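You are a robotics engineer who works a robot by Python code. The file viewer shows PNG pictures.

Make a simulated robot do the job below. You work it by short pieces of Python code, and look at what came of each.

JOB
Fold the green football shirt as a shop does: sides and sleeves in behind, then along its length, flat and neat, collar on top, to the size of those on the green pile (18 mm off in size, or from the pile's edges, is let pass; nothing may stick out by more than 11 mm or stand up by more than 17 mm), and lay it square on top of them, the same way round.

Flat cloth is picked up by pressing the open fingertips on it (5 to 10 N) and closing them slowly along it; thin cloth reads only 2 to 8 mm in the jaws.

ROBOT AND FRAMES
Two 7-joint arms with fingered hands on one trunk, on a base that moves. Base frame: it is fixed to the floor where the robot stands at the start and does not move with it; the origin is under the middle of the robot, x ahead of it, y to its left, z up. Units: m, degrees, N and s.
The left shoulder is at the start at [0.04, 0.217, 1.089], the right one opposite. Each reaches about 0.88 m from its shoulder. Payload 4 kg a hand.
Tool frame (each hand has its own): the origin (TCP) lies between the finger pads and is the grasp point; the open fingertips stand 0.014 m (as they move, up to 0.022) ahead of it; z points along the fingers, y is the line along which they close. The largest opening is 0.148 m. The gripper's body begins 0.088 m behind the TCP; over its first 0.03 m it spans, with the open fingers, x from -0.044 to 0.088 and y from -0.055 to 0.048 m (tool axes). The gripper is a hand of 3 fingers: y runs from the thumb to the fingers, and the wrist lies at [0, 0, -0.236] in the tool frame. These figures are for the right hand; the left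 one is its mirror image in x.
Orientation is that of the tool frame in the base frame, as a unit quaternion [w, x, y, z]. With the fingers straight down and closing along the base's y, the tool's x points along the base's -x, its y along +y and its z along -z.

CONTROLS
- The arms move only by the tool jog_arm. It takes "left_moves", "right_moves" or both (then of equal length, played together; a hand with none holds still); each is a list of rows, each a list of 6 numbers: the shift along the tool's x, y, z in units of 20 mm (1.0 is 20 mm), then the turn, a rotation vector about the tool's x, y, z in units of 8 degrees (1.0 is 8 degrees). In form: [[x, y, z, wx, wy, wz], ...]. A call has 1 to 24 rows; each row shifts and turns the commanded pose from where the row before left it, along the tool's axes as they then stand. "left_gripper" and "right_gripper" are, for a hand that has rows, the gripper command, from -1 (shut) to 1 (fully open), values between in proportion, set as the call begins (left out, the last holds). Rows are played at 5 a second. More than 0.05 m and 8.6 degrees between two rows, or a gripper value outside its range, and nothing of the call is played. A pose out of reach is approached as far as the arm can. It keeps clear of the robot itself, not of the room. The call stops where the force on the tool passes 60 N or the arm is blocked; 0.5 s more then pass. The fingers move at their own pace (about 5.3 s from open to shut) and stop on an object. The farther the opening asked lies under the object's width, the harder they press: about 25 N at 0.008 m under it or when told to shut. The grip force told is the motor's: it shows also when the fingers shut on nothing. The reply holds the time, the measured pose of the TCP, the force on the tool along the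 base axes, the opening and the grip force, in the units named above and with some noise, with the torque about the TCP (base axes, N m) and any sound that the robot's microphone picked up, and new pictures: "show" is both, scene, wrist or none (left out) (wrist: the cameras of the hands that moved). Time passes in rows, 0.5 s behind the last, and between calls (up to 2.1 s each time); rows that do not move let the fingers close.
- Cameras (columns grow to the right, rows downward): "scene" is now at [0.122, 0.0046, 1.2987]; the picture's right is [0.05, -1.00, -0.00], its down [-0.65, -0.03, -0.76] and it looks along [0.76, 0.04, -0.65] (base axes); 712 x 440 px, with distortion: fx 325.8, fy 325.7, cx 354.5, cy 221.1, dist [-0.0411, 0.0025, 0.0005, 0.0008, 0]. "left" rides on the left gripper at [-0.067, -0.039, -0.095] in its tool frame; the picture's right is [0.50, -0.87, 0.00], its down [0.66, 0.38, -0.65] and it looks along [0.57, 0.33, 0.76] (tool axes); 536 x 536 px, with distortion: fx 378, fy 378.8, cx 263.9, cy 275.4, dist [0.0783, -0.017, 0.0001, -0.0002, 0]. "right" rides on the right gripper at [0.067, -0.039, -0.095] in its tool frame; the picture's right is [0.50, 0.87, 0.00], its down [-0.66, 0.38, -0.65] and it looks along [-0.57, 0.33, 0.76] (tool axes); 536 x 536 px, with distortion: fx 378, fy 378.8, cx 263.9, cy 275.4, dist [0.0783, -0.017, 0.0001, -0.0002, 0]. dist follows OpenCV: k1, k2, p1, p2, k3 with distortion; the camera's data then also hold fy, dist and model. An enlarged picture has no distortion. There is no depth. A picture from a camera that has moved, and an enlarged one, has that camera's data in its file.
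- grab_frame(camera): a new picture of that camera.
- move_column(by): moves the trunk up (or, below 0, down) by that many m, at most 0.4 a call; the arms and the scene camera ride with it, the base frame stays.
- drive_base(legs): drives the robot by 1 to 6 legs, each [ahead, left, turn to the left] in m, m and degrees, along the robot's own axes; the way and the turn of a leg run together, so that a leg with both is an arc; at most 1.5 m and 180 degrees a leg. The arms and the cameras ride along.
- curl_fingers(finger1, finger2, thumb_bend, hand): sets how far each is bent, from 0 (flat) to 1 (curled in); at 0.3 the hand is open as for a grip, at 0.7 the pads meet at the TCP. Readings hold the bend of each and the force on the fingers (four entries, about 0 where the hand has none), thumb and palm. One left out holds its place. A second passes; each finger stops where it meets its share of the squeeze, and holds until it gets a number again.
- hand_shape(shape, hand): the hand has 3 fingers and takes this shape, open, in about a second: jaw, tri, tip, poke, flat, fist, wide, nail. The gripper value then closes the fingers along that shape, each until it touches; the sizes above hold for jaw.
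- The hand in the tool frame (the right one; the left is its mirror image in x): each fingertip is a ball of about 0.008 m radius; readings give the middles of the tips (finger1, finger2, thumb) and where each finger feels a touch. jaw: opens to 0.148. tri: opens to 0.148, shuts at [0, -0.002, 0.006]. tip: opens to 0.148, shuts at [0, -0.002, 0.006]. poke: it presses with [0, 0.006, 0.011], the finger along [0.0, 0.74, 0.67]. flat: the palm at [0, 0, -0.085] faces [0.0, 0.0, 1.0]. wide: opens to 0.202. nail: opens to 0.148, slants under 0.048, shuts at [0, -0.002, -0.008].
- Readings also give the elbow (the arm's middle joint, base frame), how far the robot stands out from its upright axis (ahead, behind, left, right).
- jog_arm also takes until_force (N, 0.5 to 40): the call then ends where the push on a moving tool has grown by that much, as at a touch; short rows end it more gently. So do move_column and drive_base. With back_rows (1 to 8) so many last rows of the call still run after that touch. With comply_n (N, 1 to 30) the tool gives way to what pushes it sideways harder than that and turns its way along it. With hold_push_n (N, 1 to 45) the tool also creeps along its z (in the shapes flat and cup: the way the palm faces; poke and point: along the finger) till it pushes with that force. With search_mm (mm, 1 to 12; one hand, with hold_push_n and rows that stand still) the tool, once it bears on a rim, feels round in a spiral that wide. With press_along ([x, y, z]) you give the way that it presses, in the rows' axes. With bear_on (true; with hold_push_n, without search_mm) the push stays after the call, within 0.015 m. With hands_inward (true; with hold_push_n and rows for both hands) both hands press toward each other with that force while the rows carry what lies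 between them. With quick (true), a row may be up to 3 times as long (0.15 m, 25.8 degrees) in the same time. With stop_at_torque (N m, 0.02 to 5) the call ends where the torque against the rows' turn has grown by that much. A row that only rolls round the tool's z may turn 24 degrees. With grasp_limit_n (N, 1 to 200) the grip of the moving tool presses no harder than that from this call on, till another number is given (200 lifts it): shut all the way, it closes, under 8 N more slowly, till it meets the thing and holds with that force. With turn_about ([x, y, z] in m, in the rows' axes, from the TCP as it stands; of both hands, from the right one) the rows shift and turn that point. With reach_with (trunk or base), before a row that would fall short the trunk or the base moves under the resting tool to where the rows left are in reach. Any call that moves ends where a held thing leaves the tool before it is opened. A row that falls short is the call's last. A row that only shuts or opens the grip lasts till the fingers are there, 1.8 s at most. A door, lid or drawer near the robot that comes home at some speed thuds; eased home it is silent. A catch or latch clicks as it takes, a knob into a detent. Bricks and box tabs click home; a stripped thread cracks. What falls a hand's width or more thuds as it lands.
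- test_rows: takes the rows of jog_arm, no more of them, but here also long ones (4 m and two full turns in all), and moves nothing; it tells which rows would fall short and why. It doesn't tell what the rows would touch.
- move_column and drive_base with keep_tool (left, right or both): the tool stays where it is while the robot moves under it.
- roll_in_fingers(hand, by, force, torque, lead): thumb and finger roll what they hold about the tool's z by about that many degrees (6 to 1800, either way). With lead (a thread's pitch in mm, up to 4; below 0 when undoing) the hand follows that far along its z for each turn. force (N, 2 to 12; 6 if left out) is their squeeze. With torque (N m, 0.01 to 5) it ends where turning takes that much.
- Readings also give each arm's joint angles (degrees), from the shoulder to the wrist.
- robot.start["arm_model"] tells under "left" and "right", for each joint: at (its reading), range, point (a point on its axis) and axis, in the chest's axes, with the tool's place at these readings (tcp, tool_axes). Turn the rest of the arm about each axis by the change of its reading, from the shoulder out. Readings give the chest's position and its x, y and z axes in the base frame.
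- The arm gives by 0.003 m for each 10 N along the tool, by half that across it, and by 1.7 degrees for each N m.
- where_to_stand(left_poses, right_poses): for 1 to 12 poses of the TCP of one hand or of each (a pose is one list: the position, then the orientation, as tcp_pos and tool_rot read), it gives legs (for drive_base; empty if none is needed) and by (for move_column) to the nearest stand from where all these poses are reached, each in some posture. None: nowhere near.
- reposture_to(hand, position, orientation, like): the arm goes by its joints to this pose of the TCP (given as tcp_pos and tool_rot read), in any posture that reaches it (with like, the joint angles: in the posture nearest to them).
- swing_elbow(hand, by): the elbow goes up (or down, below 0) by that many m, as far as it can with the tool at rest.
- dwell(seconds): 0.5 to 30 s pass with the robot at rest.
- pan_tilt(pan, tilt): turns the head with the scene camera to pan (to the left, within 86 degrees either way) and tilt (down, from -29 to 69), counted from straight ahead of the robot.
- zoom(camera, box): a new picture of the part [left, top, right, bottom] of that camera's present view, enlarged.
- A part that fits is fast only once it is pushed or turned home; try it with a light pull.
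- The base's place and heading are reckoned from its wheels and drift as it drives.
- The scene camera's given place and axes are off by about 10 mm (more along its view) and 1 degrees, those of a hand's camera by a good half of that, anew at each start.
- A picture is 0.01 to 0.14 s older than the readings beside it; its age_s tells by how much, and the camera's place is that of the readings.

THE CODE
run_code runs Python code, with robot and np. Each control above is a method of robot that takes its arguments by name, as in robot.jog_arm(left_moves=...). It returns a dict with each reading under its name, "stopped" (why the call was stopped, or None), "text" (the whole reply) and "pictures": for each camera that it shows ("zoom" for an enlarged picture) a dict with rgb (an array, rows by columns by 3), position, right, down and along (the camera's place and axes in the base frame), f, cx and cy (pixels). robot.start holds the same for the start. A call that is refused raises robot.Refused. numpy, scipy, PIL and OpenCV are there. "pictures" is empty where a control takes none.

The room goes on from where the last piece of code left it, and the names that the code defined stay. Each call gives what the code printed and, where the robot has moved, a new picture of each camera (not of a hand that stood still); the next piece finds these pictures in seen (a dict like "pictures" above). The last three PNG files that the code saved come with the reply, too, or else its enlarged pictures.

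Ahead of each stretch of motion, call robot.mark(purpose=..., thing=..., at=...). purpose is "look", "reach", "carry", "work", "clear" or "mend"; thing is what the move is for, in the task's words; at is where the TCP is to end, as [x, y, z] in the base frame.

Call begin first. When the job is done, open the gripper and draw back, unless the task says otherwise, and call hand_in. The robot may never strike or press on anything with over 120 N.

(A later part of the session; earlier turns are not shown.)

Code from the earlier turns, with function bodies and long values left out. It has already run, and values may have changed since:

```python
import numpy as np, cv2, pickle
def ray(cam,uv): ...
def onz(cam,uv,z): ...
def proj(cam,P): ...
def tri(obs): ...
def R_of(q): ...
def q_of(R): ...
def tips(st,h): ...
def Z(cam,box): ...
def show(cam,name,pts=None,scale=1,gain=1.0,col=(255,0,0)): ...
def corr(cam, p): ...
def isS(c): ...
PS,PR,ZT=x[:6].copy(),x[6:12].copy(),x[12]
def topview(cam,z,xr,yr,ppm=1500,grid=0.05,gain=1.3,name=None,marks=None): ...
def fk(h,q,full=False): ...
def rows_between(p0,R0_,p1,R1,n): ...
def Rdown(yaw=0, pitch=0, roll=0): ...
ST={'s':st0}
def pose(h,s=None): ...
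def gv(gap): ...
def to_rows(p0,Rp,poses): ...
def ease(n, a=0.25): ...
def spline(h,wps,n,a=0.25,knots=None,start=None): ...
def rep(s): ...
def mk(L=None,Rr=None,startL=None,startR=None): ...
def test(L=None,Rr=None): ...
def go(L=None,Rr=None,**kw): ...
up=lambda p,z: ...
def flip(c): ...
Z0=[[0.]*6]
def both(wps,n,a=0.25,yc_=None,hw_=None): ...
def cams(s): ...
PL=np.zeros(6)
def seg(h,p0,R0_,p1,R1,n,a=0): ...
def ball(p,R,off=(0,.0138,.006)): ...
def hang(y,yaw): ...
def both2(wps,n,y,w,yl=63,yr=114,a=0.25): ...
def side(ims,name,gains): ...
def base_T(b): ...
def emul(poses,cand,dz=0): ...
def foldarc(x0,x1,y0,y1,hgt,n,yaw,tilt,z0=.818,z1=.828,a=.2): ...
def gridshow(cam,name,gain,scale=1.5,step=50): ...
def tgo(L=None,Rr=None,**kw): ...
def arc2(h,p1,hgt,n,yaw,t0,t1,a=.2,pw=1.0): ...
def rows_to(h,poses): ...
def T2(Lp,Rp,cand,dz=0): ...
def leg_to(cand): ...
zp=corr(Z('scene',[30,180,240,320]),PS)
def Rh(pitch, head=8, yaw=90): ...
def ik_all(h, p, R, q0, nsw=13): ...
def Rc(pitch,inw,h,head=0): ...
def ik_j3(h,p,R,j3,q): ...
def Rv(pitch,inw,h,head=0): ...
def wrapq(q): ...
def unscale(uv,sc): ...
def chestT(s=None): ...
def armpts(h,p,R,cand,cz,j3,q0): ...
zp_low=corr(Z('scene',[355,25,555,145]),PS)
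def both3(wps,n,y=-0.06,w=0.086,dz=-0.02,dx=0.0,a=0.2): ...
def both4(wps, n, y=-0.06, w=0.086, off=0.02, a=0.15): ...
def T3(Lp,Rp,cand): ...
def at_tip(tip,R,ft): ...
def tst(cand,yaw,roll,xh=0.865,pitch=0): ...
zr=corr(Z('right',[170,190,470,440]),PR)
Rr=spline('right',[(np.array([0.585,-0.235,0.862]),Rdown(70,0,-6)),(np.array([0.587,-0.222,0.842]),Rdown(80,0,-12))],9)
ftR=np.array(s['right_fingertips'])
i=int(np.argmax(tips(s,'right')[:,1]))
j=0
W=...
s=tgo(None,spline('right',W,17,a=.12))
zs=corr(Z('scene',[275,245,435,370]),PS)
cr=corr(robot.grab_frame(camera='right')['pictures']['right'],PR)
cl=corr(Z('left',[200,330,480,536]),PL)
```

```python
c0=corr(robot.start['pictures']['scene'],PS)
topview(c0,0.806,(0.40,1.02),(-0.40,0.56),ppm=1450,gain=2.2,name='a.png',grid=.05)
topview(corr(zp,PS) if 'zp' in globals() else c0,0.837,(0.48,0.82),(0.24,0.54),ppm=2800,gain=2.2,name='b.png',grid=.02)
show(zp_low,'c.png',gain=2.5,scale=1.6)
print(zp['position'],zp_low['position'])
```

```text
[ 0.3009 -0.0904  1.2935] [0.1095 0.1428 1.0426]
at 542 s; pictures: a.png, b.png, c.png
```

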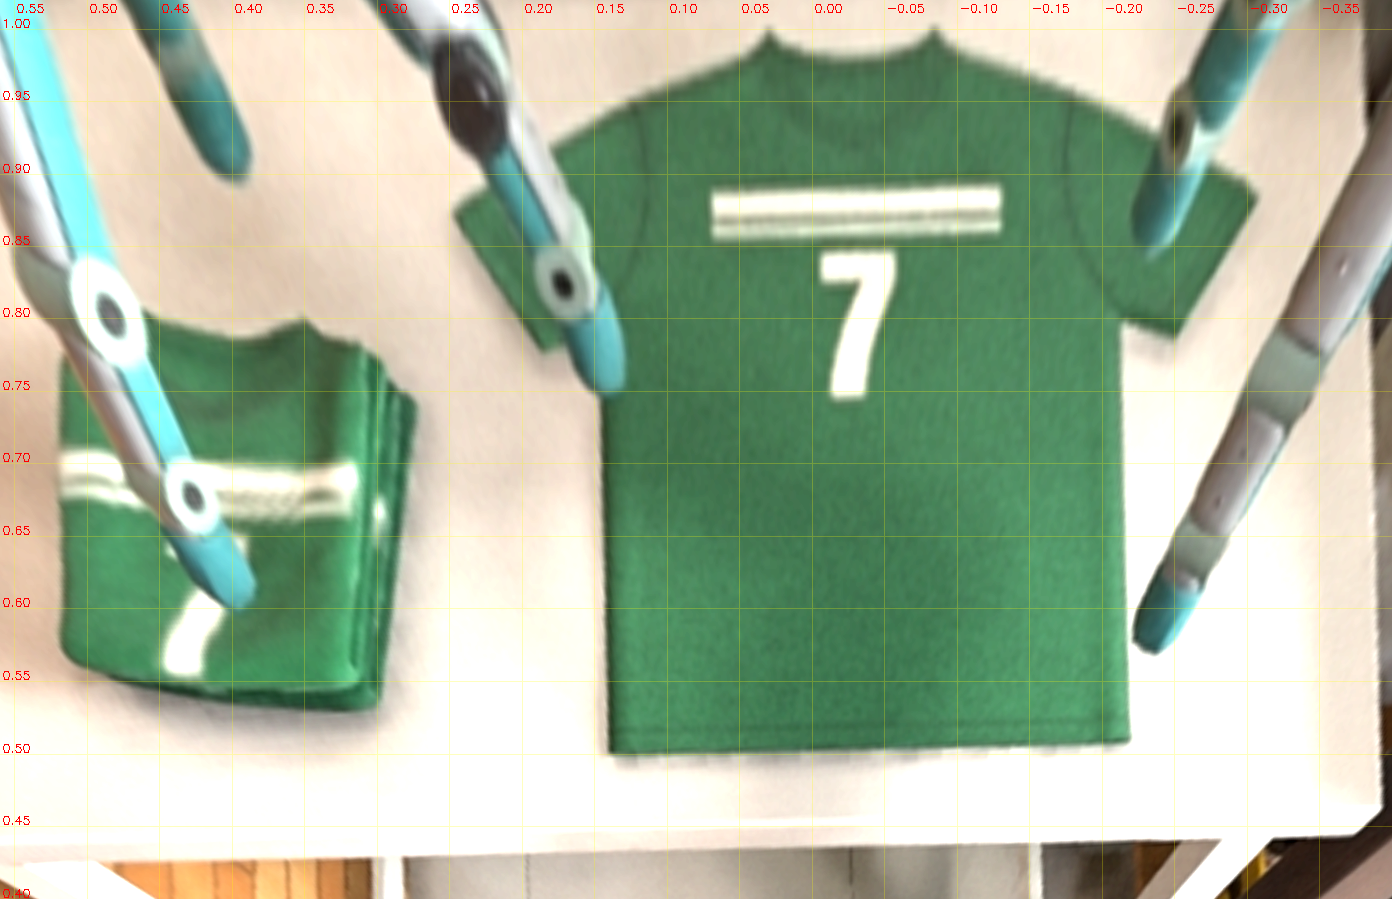

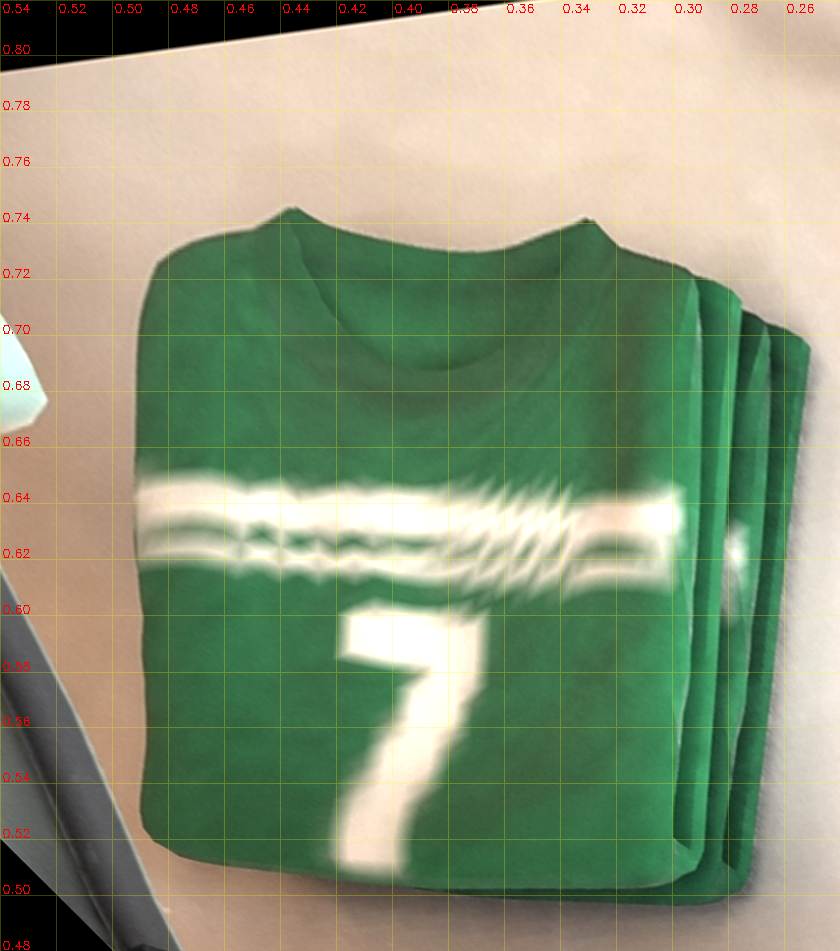

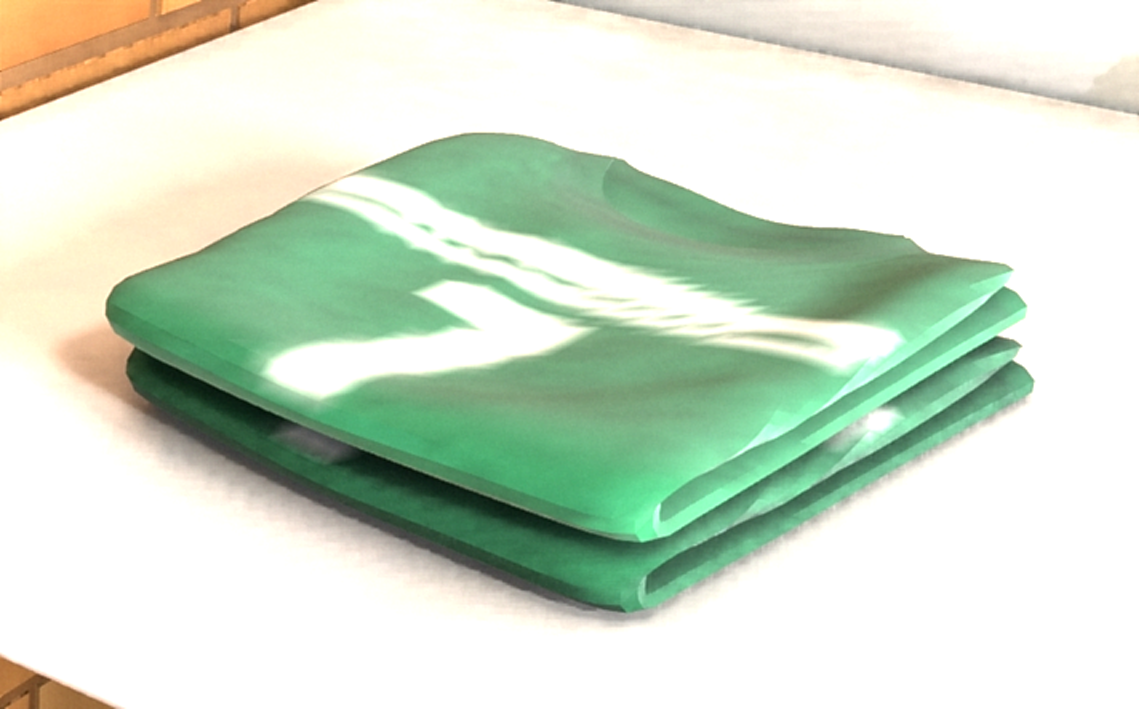

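```python
b=ST['s']['robot x, y, heading']
cL=np.array([0.896,-0.016,0]);cR=np.array([0.887,-0.165,0])
WR=(np.array([0.70,-0.19,0.895]),Rdown(90))
for cand in ((0.194,-0.08,7),(0.194,-0.07,8),(0.194,-0.09,6)):
    Lp=[(up(cL,0.83),Rdown(90,22)),(up(cL,0.83),Rdown(90,22)),(np.array([0.82,-0.01,0.89]),Rdown(90,25)),(np.array([0.66,-0.005,0.91]),Rdown(90,28)),(np.array([0.55,0.0,0.88]),Rdown(90,30)),(np.array([0.49,0.0,0.845]),Rdown(90,30))]
    Rp=[WR,(up(cR,0.812),Rdown(90)),(np.array([0.815,-0.165,0.89]),Rdown(90,15)),(np.array([0.655,-0.163,0.91]),Rdown(90,28)),(np.array([0.545,-0.16,0.88]),Rdown(90,30)),(np.array([0.487,-0.158,0.845]),Rdown(90,30))]
    print(cand,T3(Lp,Rp,cand))
robot.mark(purpose='reach',thing="the shirt's hem",at=[0.896,-0.016,0.818])
L=spline('left',[(np.array([0.865,-0.08,0.89]),Rdown(50,0,-8)),(np.array([0.89,-0.022,0.875]),Rdown(84)),(up(cL,0.853),Rdown(90))],17,a=.15)
Rr=spline('right',[(np.array([0.566,-0.025,0.865]),Rdown(82,0,10)),(np.array([0.60,-0.09,0.897]),Rdown(86,0,4)),WR],17)
s=tgo(L,Rr,left_gripper=gv(.031))
C=cams({h:robot.grab_frame(camera=h)['pictures'][h] for h in ('left','right')})
T=tips(s,'left');P=T.copy();P[:,2]=0.815;print(T.round(3))
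show(C['left'],'a.png',pts=P,scale=1.7,gain=4.5)
a=corr(Z('scene',[250,160,450,380]),PS)
topview(a,0.812,(0.44,0.96),(-0.24,0.08),ppm=1900,gain=2.8,name='b.png',grid=.02);
```

```text
(0.194, -0.08, 7) left hand would fall short: row 5, 6 (row 5: joint 4 at its end (1 is at the shoulder); short by 0.008 m and 0.0 degrees) | right hand would fall short: row 5, 6 (row 5: joint 4 at its end (1 is at the shoulder); short by 0.068 m and 2.0 degrees) | 
(0.194, -0.07, 8) left hand would fall short: row 6 (row 6: joint 4 at its end (1 is at the shoulder); short by 0.067 m and 0.0 degrees) | right hand would fall short: row 5, 6 (row 5: joint 4 at its end (1 is at the shoulder); short by 0.078 m and 2.0 degrees) | 
(0.194, -0.09, 6) left hand would fall short: row 5, 6 (row 5: joint 4 at its end (1 is at the shoulder); short by 0.018 m and 0.0 degrees) | right hand would fall short: row 5, 6 (row 5: joint 4 at its end (1 is at the shoulder); short by 0.059 m and 2.0 degrees) | 
t 545.4 stopped None base [0.1821, -0.0656, -28.7] chest z 1.0907
left [0.8954, -0.0157, 0.8525] z [ 0. -0. -1.] y [-1. -0.  0.] F [-0.3, -1.1, 0.4] gap 0.0297 gf 0.0 ff [0.1, 0.1, 0.1, 0.0, 0.0, 0.0] q [94.4, 44.4, -98.9, 63.8, -117.2, 103.7, 15.5] elb [0.681, 0.171, 1.109]
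right [0.6995, -0.1897, 0.8952] z [-0.  0. -1.] y [-1.  0.  0.] F [-0.3, 0.3, 0.5] gap 0.0416 gf 0.1 ff [0.0, 0.0, 0.0, 0.0, 0.0, 0.0] q [97.0, -11.9, -93.2, 59.6, -116.8, 108.7, 7.7] elb [0.469, -0.355, 1.133]
[[ 0.883  0.005  0.846]
 [ 0.883 -0.037  0.846]
 [ 0.918 -0.015  0.846]]
at 545 s; pictures: scene, right, left, a.png, b.png
```

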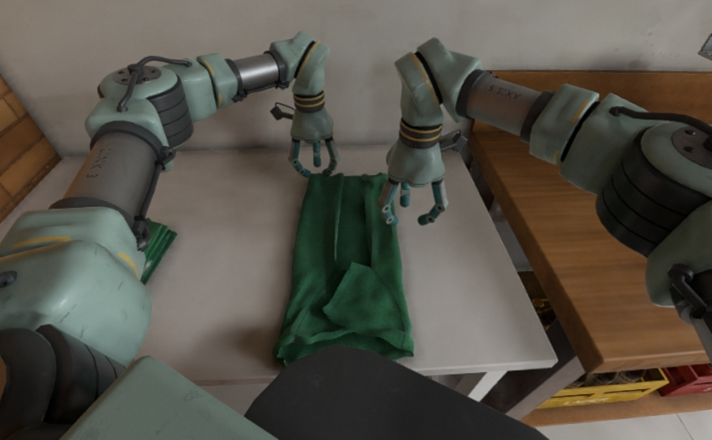

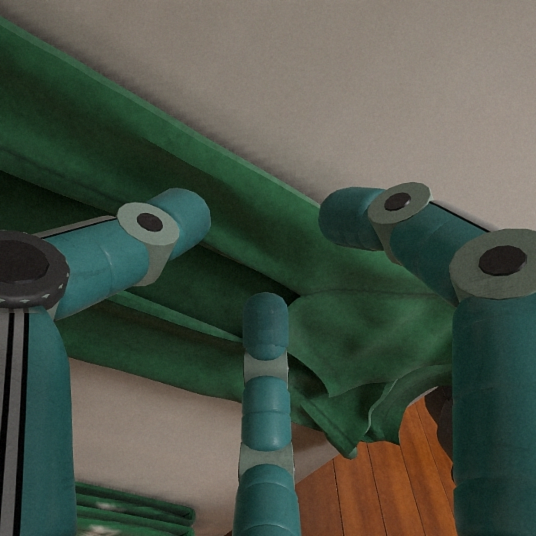

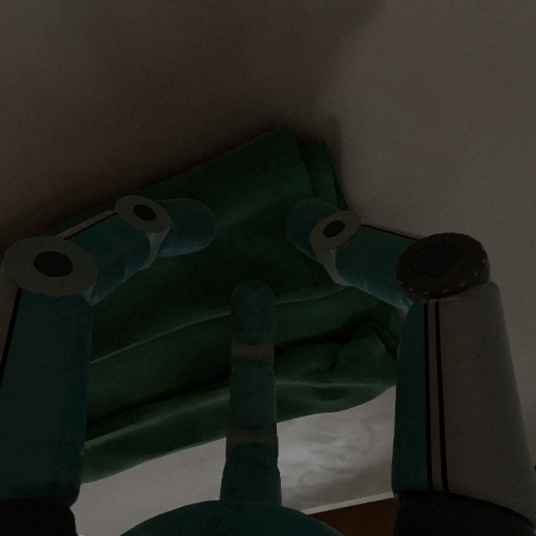

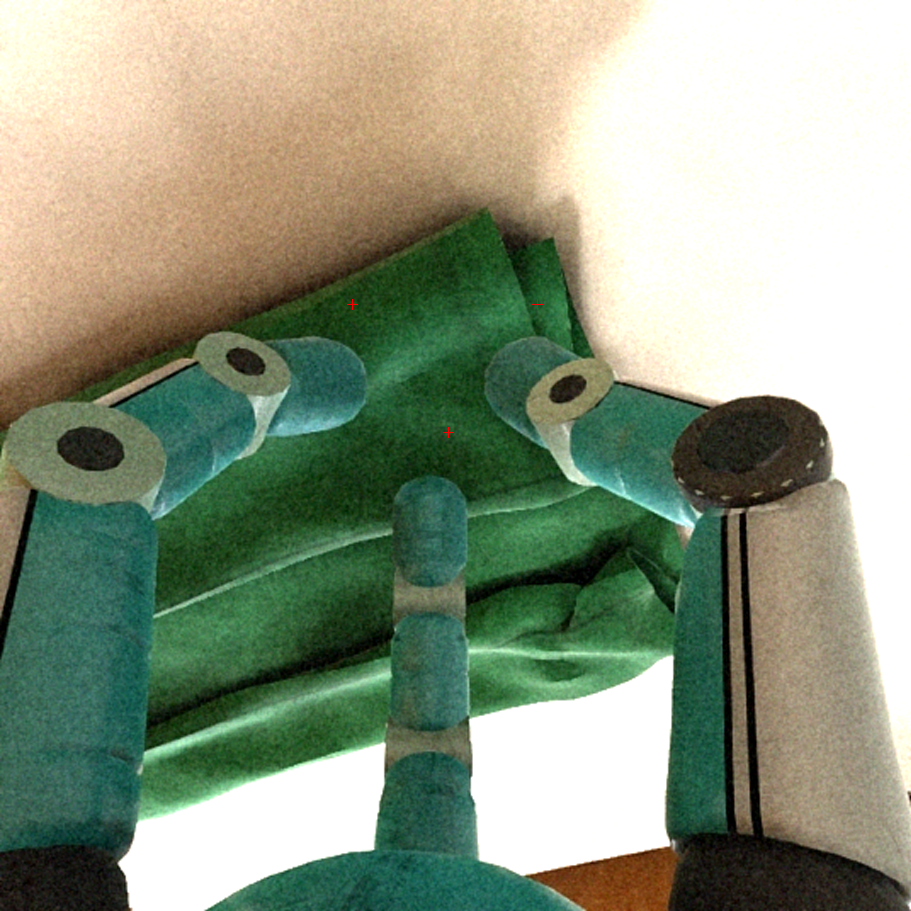

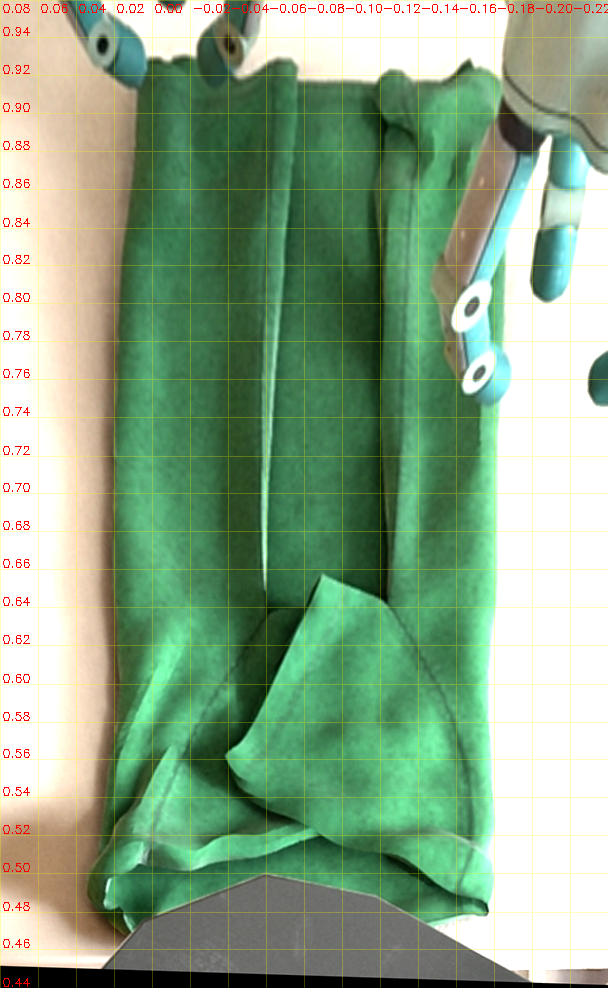

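```python
cL=np.array([0.8875,-0.018,0])
s=tgo([(np.array([0.891,-0.017,0.843]),Rdown(90))]+[(up(cL,z),Rdown(90)) for z in (.834,.827,.822,.819,.816,.813,.811)],None,until_force=4.5)
s=rep(robot.jog_arm(left_moves=Z0*2,hold_push_n=6.5))
s=rep(robot.jog_arm(left_moves=Z0*8,left_gripper=-1,hold_push_n=6.5))
if not s['stopped']:
    robot.mark(purpose='work',thing='fold the shirt along its length',at=[0.88,-0.018,0.835])
    s=tgo(spline('left',[(np.array([0.886,-0.018,0.827]),Rdown(90,6)),(np.array([0.879,-0.018,0.836]),Rdown(90,20))],6),None)
    cl=corr(robot.grab_frame(camera='left')['pictures']['left'],PL);show(cl,'a.png',scale=1.6,gain=4.5)
    a=corr(Z('scene',[280,140,420,230]),PS);show(a,'b.png',gain=2.8,scale=1.6)
```

```text
t 548.1 stopped stopped in row 8 (left hand): the force on the tool changed by as much as was asked; the commanded pose now lies on the row's line, as far along as the tool got base [0.1821, -0.0656, -28.7] chest z 1.0906
left [0.8877, -0.0185, 0.818] z [ 0.   -0.01 -1.  ] y [-1. -0. -0.] F [-0.4, -0.6, 2.5] gap 0.0308 gf 0.0 ff [0.0, 0.0, 0.0, 0.0, 0.0, 0.0] q [90.3, 45.1, -97.6, 66.3, -117.5, 99.4, 19.5] elb [0.68, 0.175, 1.089]
right [0.6996, -0.1895, 0.8948] z [-0. -0. -1.] y [-1.  0.  0.] F [-0.2, 0.4, 0.4] gap 0.0416 gf 0.0 ff [0.0, 0.1, 0.0, 0.0, 0.0, 0.0] q [97.0, -12.0, -93.2, 59.4, -116.8, 108.6, 7.6] elb [0.469, -0.354, 1.132]
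t 548.8 stopped None base [0.1821, -0.0656, -28.7] chest z 1.0907
left [0.8875, -0.0184, 0.8176] z [ 0.  0. -1.] y [-1. -0. -0.] F [-0.7, -0.8, 4.6] gap 0.0311 gf 0.0 ff [0.1, 0.1, 0.0, 0.1, 0.0, 0.1] q [90.3, 44.9, -97.8, 66.1, -117.6, 99.6, 19.4] elb [0.68, 0.174, 1.089]
right [0.6992, -0.1899, 0.8955] z [-0.  0. -1.] y [-1.  0.  0.] F [-0.1, 0.2, 0.8] gap 0.0416 gf 0.1 ff [0.0, 0.1, 0.0, 0.0, 0.0, 0.0] q [97.0, -11.9, -93.2, 59.5, -116.8, 108.6, 7.6] elb [0.469, -0.354, 1.133]
t 552.4 stopped None base [0.1821, -0.0656, -28.7] chest z 1.0907
left [0.8877, -0.0184, 0.8169] z [ 0.  0. -1.] y [-1. -0. -0.] F [-1.0, 0.0, 7.2] gap 0.0008 gf 25.6 ff [0.0, 0.0, 0.0, 0.1, 0.0, 0.0] q [90.2, 44.8, -97.8, 65.9, -117.6, 99.5, 19.3] elb [0.681, 0.173, 1.088]
right [0.6992, -0.1897, 0.8954] z [-0. -0. -1.] y [-1.  0.  0.] F [0.3, 0.2, 0.6] gap 0.0416 gf 0.1 ff [0.0, 0.1, 0.1, 0.1, 0.0, 0.0] q [97.0, -12.0, -93.2, 59.4, -116.8, 108.6, 7.6] elb [0.469, -0.354, 1.132]
t 554.2 stopped None base [0.1821, -0.0656, -28.7] chest z 1.0907
left [0.8787, -0.0183, 0.8331] z [ 0.34  0.   -0.94] y [-0.94  0.   -0.34] F [-0.4, -0.9, -1.1] gap 0.0008 gf 24.9 ff [0.1, 0.0, 0.1, 0.0, 0.0, 0.0] q [90.9, 53.8, -97.5, 93.9, -136.4, 91.2, 45.4] elb [0.665, 0.228, 1.091]
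right [0.6996, -0.1898, 0.8952] z [-0.  0. -1.] y [-1.  0.  0.] F [-0.1, 0.5, 0.6] gap 0.0416 gf 0.1 ff [0.0, 0.0, 0.1, 0.0, 0.0, 0.0] q [97.0, -11.9, -93.2, 59.5, -116.8, 108.6, 7.6] elb [0.469, -0.354, 1.133]
at 554 s; pictures: scene, left, a.png, b.png
```

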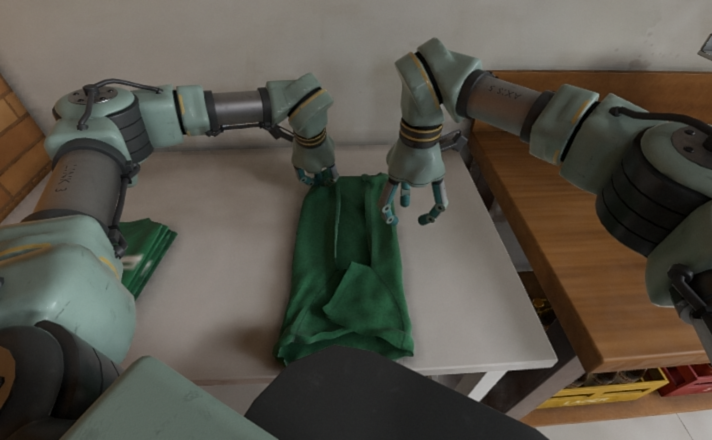

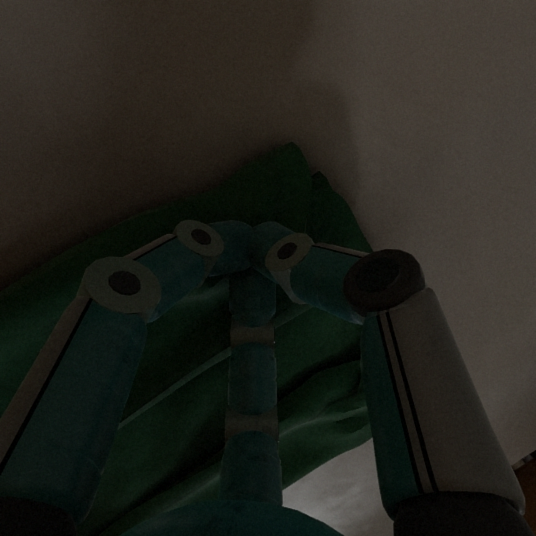

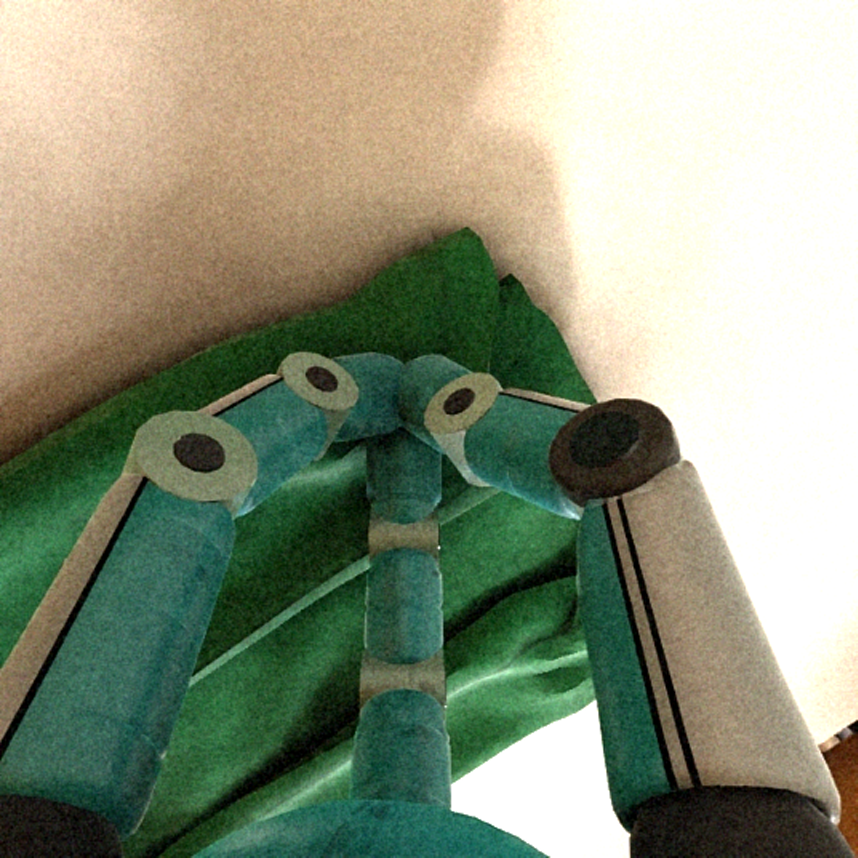

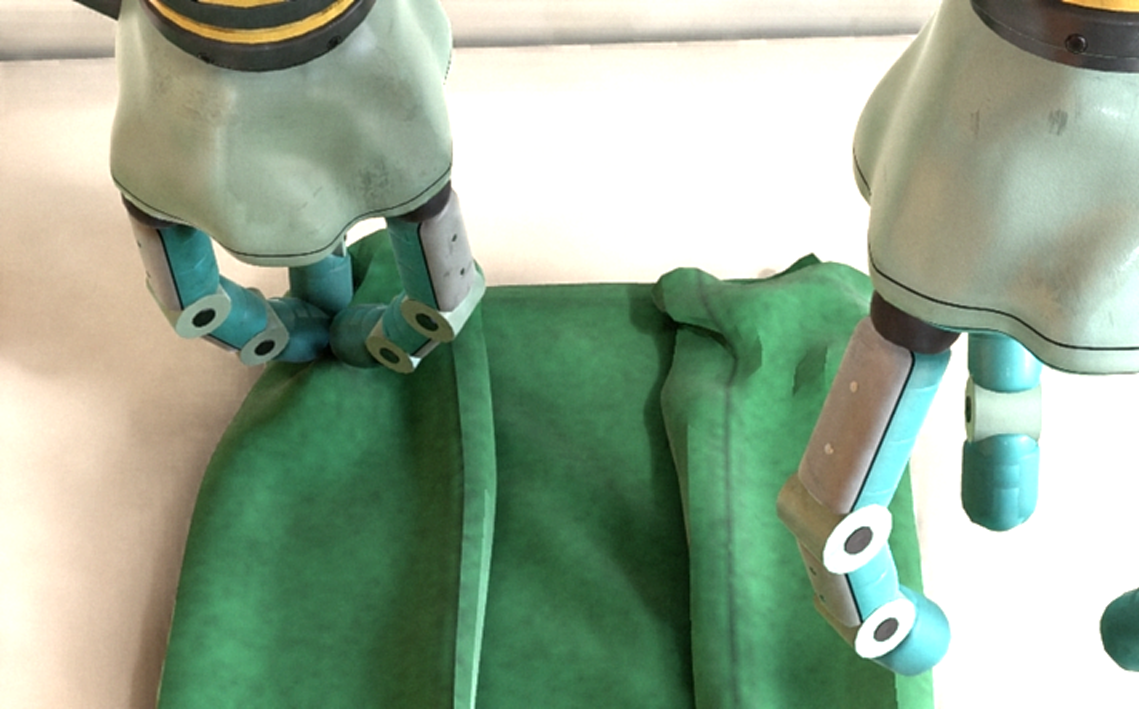

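```python
z1=corr(Z('left',[230,110,410,290]),PL);show(z1,'a.png',gain=6.5,scale=1.6)
z2=corr(Z('scene',[290,158,350,198]),PS);show(z2,'b.png',gain=3.2,scale=1.6)
cr=corr(robot.grab_frame(camera='right')['pictures']['right'],PR);show(cr,'c.png',gain=2.6,scale=1.5,pts=[[0.88,-0.018,0.82],[0.92,-0.05,0.805]])
print(ST['s']['text'][-900:])
```

```text
]
left_elbow: [0.665, 0.228, 1.091]
right_tcp_pos: [0.6996, -0.1898, 0.8952]
right_tool_rot: [-0.001, -0.706, 0.708, 0.001]
right_wrist_force: [-0.1, 0.5, 0.6]
right_torque: [-0.09, -0.01, 0.02]
right_finger_gap: 0.0416
right_gripper_force: 0.1
right_shape: jaw
right_bend: [0.59, 0.59, 0.58]
right_finger forces: [0.0, 0.0, 0.1, 0.0, 0.0, 0.0]
right_fingertips: [[0.025, 0.0155, 0.0061], [-0.025, 0.0144, 0.0056], [0.0004, -0.0292, 0.0063]]
right_joint angles: [97.0, -11.9, -93.2, 59.5, -116.8, 108.6, 7.6]
right_elbow: [0.469, -0.354, 1.133]
left joints allow a turn about the tool's z of: [230.0, -150.0]
trunk travel left (down, up): [-0.261, 0.244]
robot x, y, heading: [0.1821, -0.0656, -28.7]
stands out: [0.62, 0.28, 0.57, 0.28]
chest position: [0.1877, -0.0696, 1.0907]
chest axes: [[0.8763, -0.4818, -0.0049], [0.4818, 0.8763, -0.0023], [0.0054, -0.0003, 1.0]]
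head pan, tilt: [26.0, 44.9]
at 554 s; pictures: a.png, b.png, c.png
```

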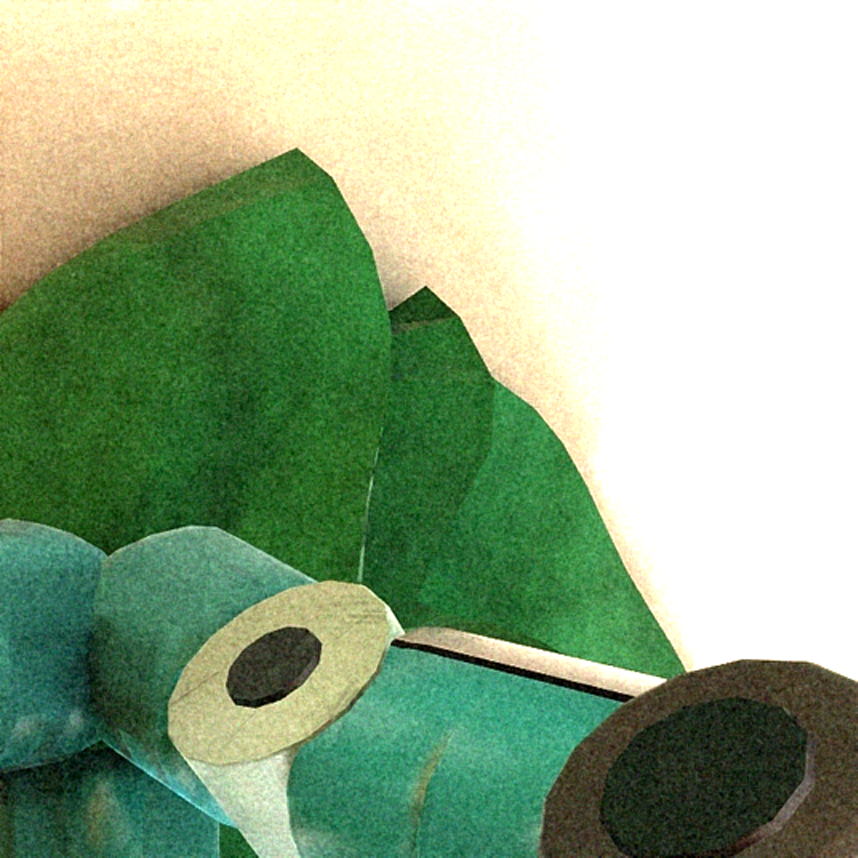

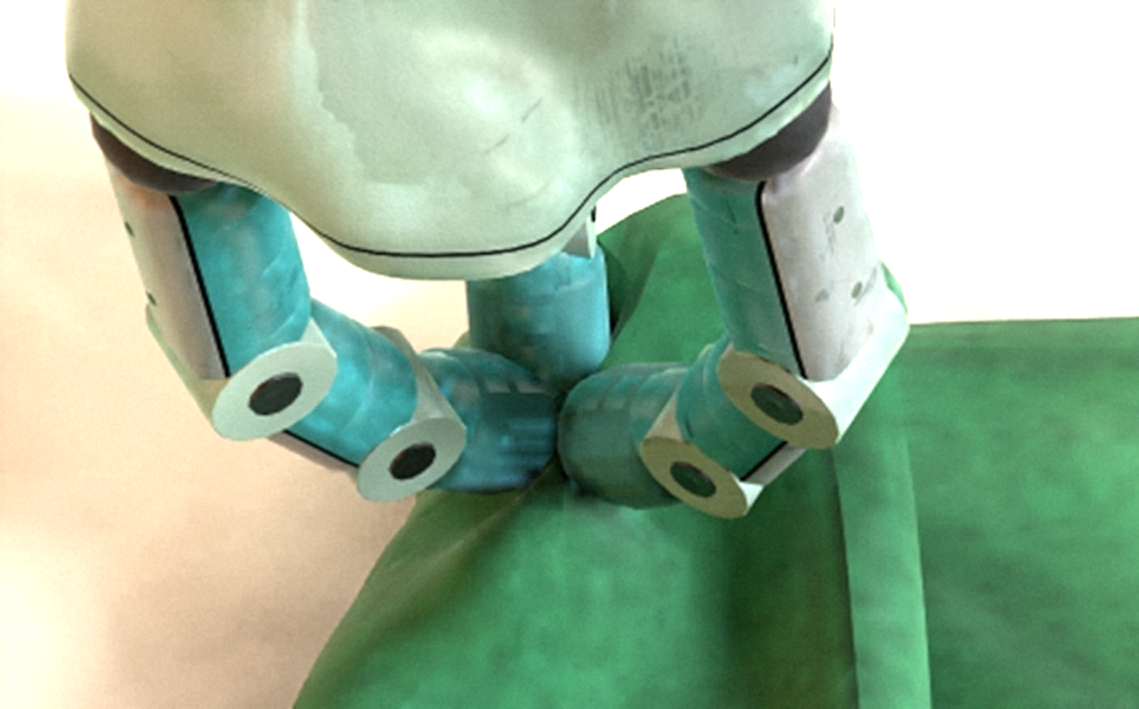

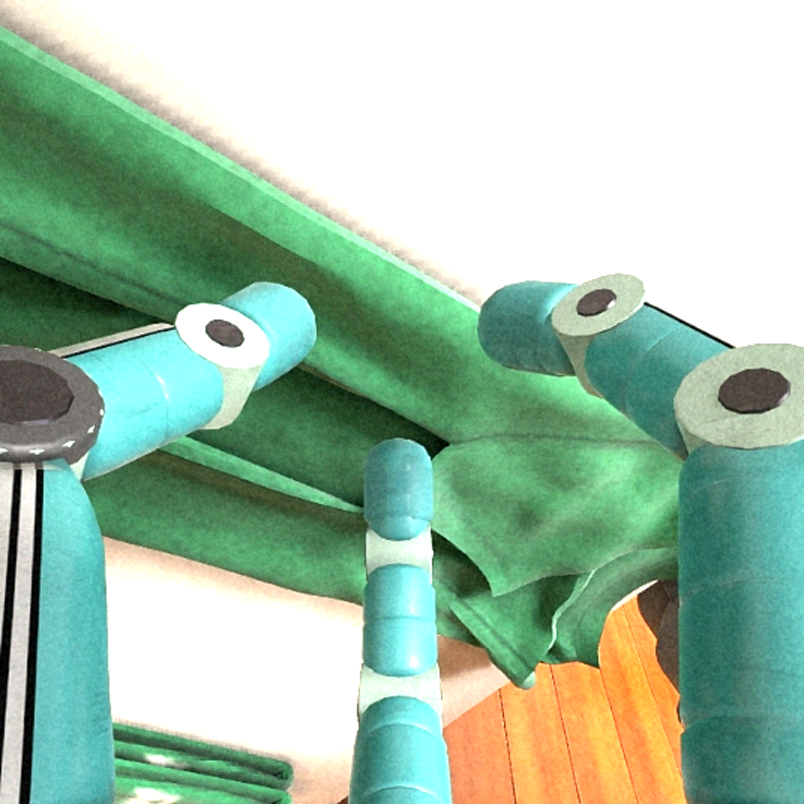

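```python
cand=(0.191,-0.075,8)
cR=np.array([0.883,-0.163,0])
t=T3([pose('left')]*2,[WR,(up(cR,0.812),Rdown(90))],cand);print(t)
if t.startswith('every'):
    robot.mark(purpose='reach',thing="the shirt's hem",at=[0.883,-0.163,0.818])
    s=rep(robot.drive_base(legs=[leg_to(cand)],keep_tool='both'))
    if not s['stopped']:
        s=rep(robot.pan_tilt(pan=-8,tilt=45))
        Rr=spline('right',[(np.array([0.82,-0.17,0.888]),Rdown(90)),(np.array([0.872,-0.164,0.872]),Rdown(90)),(up(cR,0.855),Rdown(90))],12)
        s=tgo(None,Rr,right_gripper=gv(.033))
        cr=corr(robot.grab_frame(camera='right')['pictures']['right'],PR)
        T=tips(s,'right');P=T.copy();P[:,2]=0.815;print(T.round(3))
        show(cr,'a.png',pts=P,scale=1.7,gain=2.4)
        a=corr(Z('scene',[290,140,430,230]),PS);show(a,'b.png',gain=2.8,scale=1.6,pts=P)
```

```text
every row is in reach | 
t 559.9 stopped None base [0.1884, -0.0756, 8.2] chest z 1.0915
left [0.8785, -0.0108, 0.8326] z [ 0.34  0.01 -0.94] y [-0.94 -0.01 -0.34] F [0.6, -1.3, -0.9] gap 0.0008 gf 25.0 ff [0.0, 0.0, 0.0, 0.1, 0.1, 0.0] q [88.2, -2.9, -94.5, 47.0, -127.1, 84.2, 20.8] elb [0.564, 0.148, 1.079]
right [0.7002, -0.1855, 0.8952] z [-0.  0. -1.] y [-1.   -0.01 -0.  ] F [0.4, 0.3, 1.0] gap 0.0416 gf 0.0 ff [0.0, 0.1, 0.0, 0.0, 0.1, 0.0] q [96.1, 38.8, -90.9, 104.8, -121.3, 111.5, 37.8] elb [0.591, -0.445, 1.124]
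t 561.3 stopped None base [0.1884, -0.0756, 8.2] chest z 1.0915
left [0.8785, -0.011, 0.8325] z [ 0.34  0.01 -0.94] y [-0.94 -0.01 -0.34] F [0.7, -1.4, -1.0] gap 0.0008 gf 24.6 ff [0.1, 0.0, 0.0, 0.0, 0.1, 0.0] q [88.2, -2.9, -94.5, 47.0, -127.1, 84.2, 20.8] elb [0.564, 0.148, 1.079]
right [0.7001, -0.1857, 0.8953] z [-0.  0. -1.] y [-1.   -0.01 -0.  ] F [0.2, 0.6, 0.7] gap 0.0416 gf 0.0 ff [0.0, 0.0, 0.0, 0.0, 0.0, 0.0] q [96.1, 38.8, -90.9, 104.9, -121.3, 111.5, 37.8] elb [0.591, -0.445, 1.124]
t 565.1 stopped None base [0.1884, -0.0756, 8.2] chest z 1.0915
left [0.8785, -0.0109, 0.8325] z [ 0.34  0.01 -0.94] y [-0.94 -0.01 -0.34] F [0.5, -1.1, -0.8] gap 0.0008 gf 24.8 ff [0.0, 0.0, 0.0, 0.0, 0.0, 0.0] q [88.3, -2.8, -94.5, 47.3, -127.2, 84.3, 21.0] elb [0.564, 0.148, 1.079]
right [0.8834, -0.1614, 0.8555] z [ 0.  0. -1.] y [-1.  0.  0.] F [0.2, -0.2, 1.2] gap 0.0329 gf 0.0 ff [0.1, 0.1, 0.1, 0.0, 0.0, 0.1] q [92.5, 13.6, -97.3, 38.9, -116.8, 105.7, 0.0] elb [0.629, -0.29, 1.104]
[[ 0.871 -0.182  0.849]
 [ 0.872 -0.141  0.85 ]
 [ 0.908 -0.161  0.85 ]]
at 565 s; pictures: scene, right, left, a.png, b.png
```

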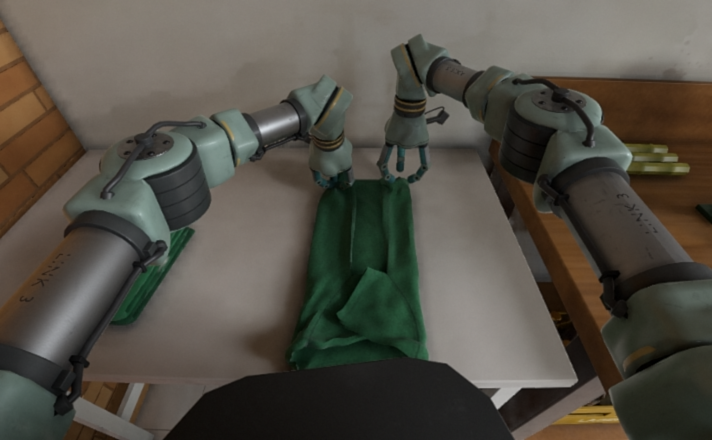

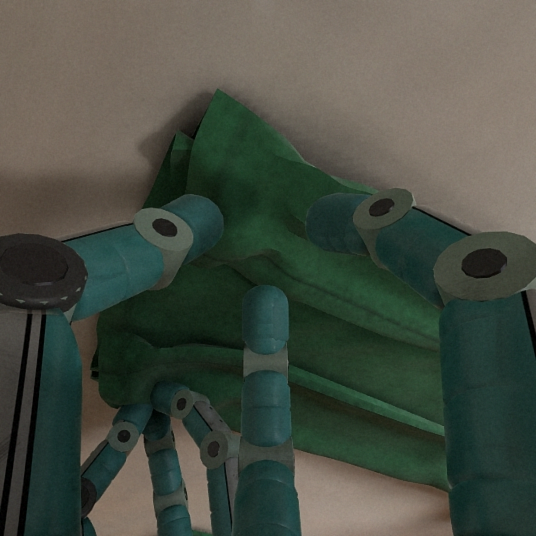

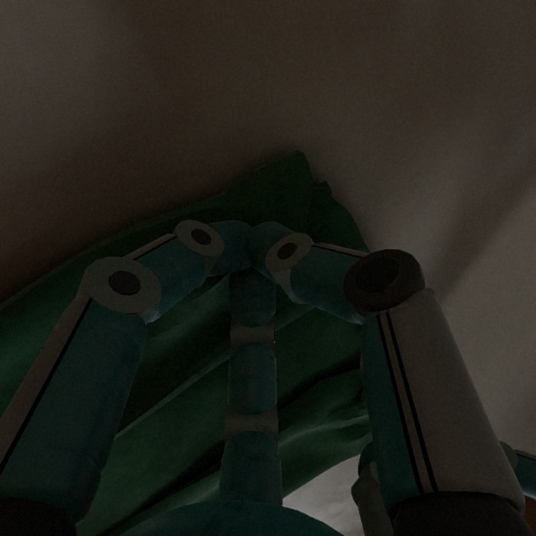

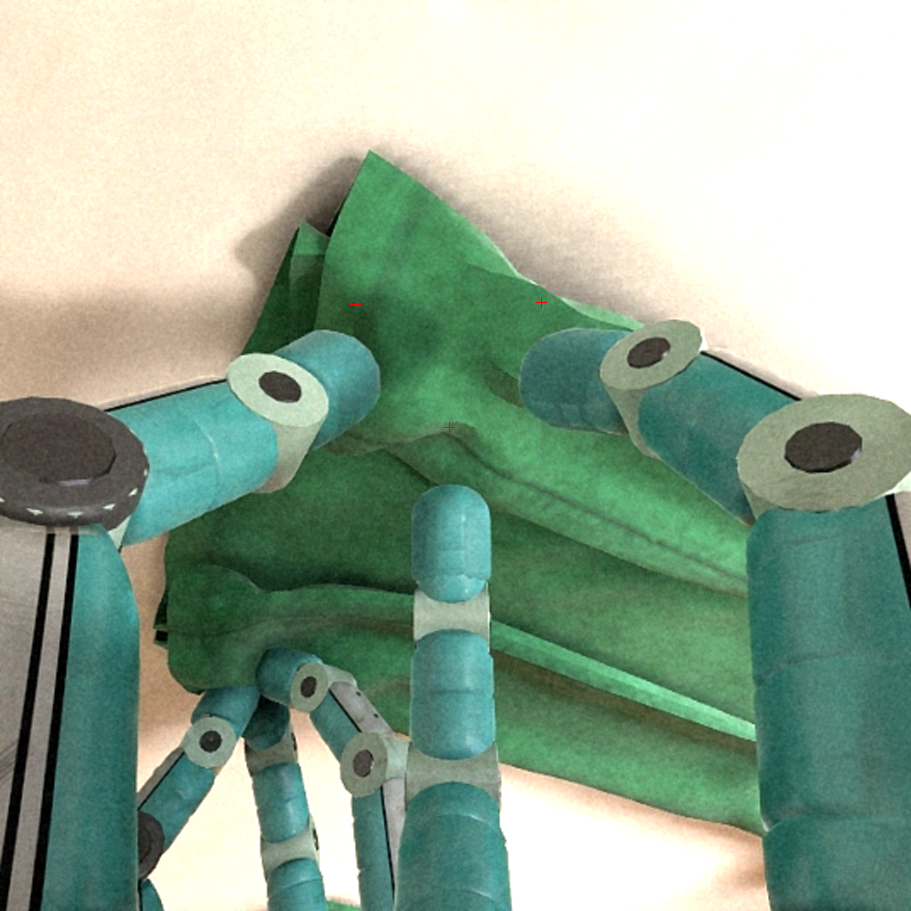

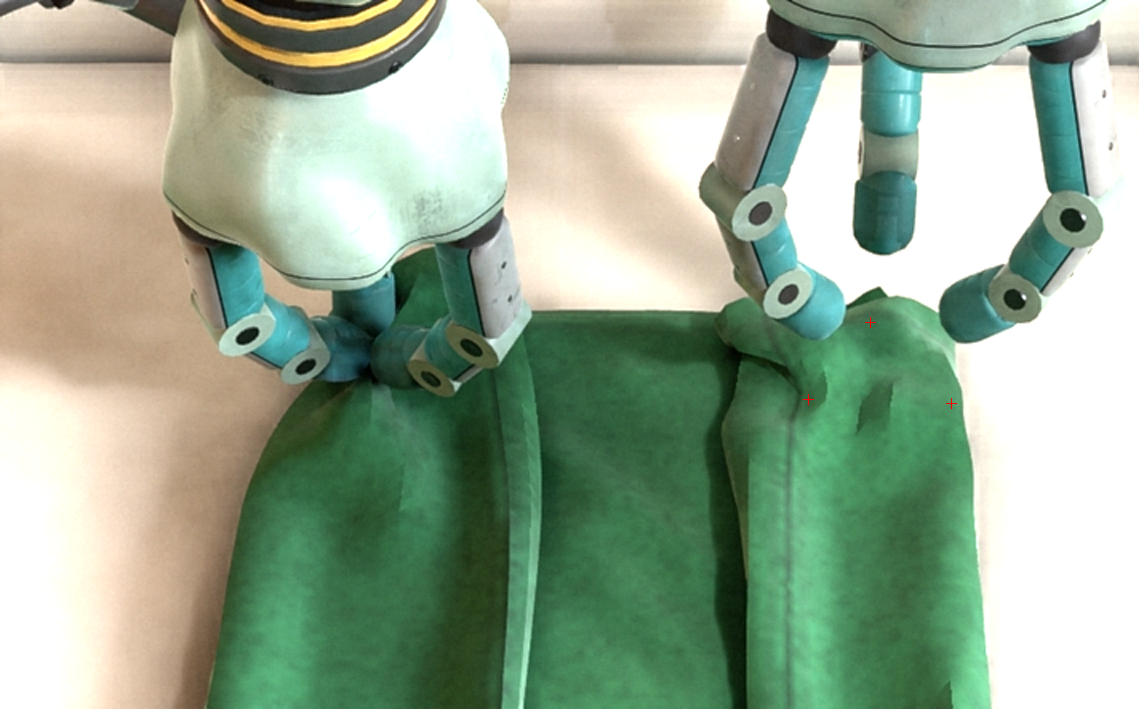

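```python
cR=np.array([0.878,-0.1605,0])
s=tgo(None,[(np.array([0.881,-0.161,0.845]),Rdown(90))]+[(up(cR,z),Rdown(90)) for z in (.835,.828,.823,.819,.816,.813,.811)],until_force=4.5)
s=rep(robot.jog_arm(right_moves=Z0*3,hold_push_n=7))
s=rep(robot.jog_arm(right_moves=Z0*8,right_gripper=-1,hold_push_n=7))
if not s['stopped']:
    robot.mark(purpose='work',thing='fold the shirt along its length',at=[0.49,0.0,0.845])
    L=spline('left',[(np.array([0.868,-0.009,0.85]),Rdown(90,21)),(np.array([0.835,-0.003,0.88]),Rdown(90,23))],9)
    Rr=spline('right',[(np.array([0.868,-0.162,0.843]),Rdown(90,8)),(np.array([0.826,-0.168,0.88]),Rdown(90,20))],9)
    s=tgo(L,Rr)
    C=cams({h:robot.grab_frame(camera=h)['pictures'][h] for h in ('left','right')})
    show(C['left'],'a.png',scale=1.5,gain=5);show(C['right'],'b.png',scale=1.5,gain=2.4)
    a=corr(Z('scene',[280,150,440,270]),PS);show(a,'c.png',gain=2.8,scale=1.6)
```

```text
t 567.8 stopped stopped in row 8 (right hand): the force on the tool changed by as much as was asked; the commanded pose now lies on the row's line, as far along as the tool got base [0.1884, -0.0756, 8.2] chest z 1.0915
left [0.8785, -0.0111, 0.832] z [ 0.34  0.01 -0.94] y [-0.94 -0.01 -0.34] F [0.0, -1.3, -1.2] gap 0.0008 gf 25.4 ff [0.0, 0.0, 0.0, 0.1, 0.1, 0.0] q [88.2, -2.9, -94.5, 47.1, -127.1, 84.2, 20.9] elb [0.564, 0.147, 1.079]
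right [0.878, -0.1607, 0.8188] z [ 0.   -0.01 -1.  ] y [-1.  0.  0.] F [0.1, -0.2, 3.5] gap 0.0332 gf 0.0 ff [0.0, 0.1, 0.0, 0.0, 0.0, 0.0] q [89.1, 14.5, -96.9, 41.4, -117.3, 101.9, 3.7] elb [0.629, -0.295, 1.083]
t 569.1 stopped None base [0.1884, -0.0756, 8.2] chest z 1.0915
left [0.8783, -0.0108, 0.8326] z [ 0.34  0.01 -0.94] y [-0.94 -0.01 -0.34] F [0.5, -0.9, -1.1] gap 0.0008 gf 24.9 ff [0.0, 0.0, 0.0, 0.0, 0.1, 0.1] q [88.2, -2.9, -94.5, 47.1, -127.1, 84.2, 20.9] elb [0.564, 0.148, 1.079]
right [0.8774, -0.1607, 0.8181] z [ 0.   -0.01 -1.  ] y [-1.  0.  0.] F [-0.1, -0.2, 5.3] gap 0.0346 gf 0.1 ff [0.0, 0.0, 0.0, 0.0, 0.1, 0.0] q [89.0, 14.6, -96.9, 41.6, -117.3, 101.7, 3.9] elb [0.629, -0.296, 1.082]
t 572.7 stopped None base [0.1884, -0.0756, 8.2] chest z 1.0915
left [0.8781, -0.0107, 0.8328] z [ 0.34  0.01 -0.94] y [-0.94 -0.01 -0.34] F [0.7, -1.3, -0.9] gap 0.0008 gf 24.8 ff [0.0, 0.0, 0.1, 0.0, 0.1, 0.1] q [88.2, -2.9, -94.5, 47.0, -127.1, 84.2, 20.8] elb [0.564, 0.147, 1.079]
right [0.8774, -0.16, 0.8185] z [ 0.   -0.01 -1.  ] y [-1.  0.  0.] F [-0.7, 0.4, 7.4] gap 0.0 gf 25.3 ff [0.0, 0.0, 0.1, 0.0, 0.0, 0.0] q [89.0, 14.2, -97.0, 41.1, -117.3, 101.8, 3.6] elb [0.629, -0.294, 1.082]
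t 576.1 stopped None base [0.1884, -0.0756, 8.2] chest z 1.0915
left [0.8349, -0.0015, 0.8796] z [ 0.39 -0.01 -0.92] y [-0.92  0.   -0.39] F [0.5, -1.8, -0.9] gap 0.0008 gf 25.3 ff [0.1, 0.1, 0.0, 0.0, 0.1, 0.0] q [93.6, 7.4, -94.7, 72.0, -130.6, 88.3, 33.0] elb [0.557, 0.213, 1.113]
right [0.8267, -0.1687, 0.8774] z [ 0.34  0.   -0.94] y [-0.94 -0.   -0.34] F [1.8, 0.3, 1.6] gap 0.0 gf 24.6 ff [0.0, 0.0, 0.0, 0.1, 0.0, 0.0] q [94.5, 33.4, -95.1, 92.4, -133.8, 95.2, 40.6] elb [0.606, -0.414, 1.115]
at 576 s; pictures: scene, right, left, a.png, b.png, c.png
```

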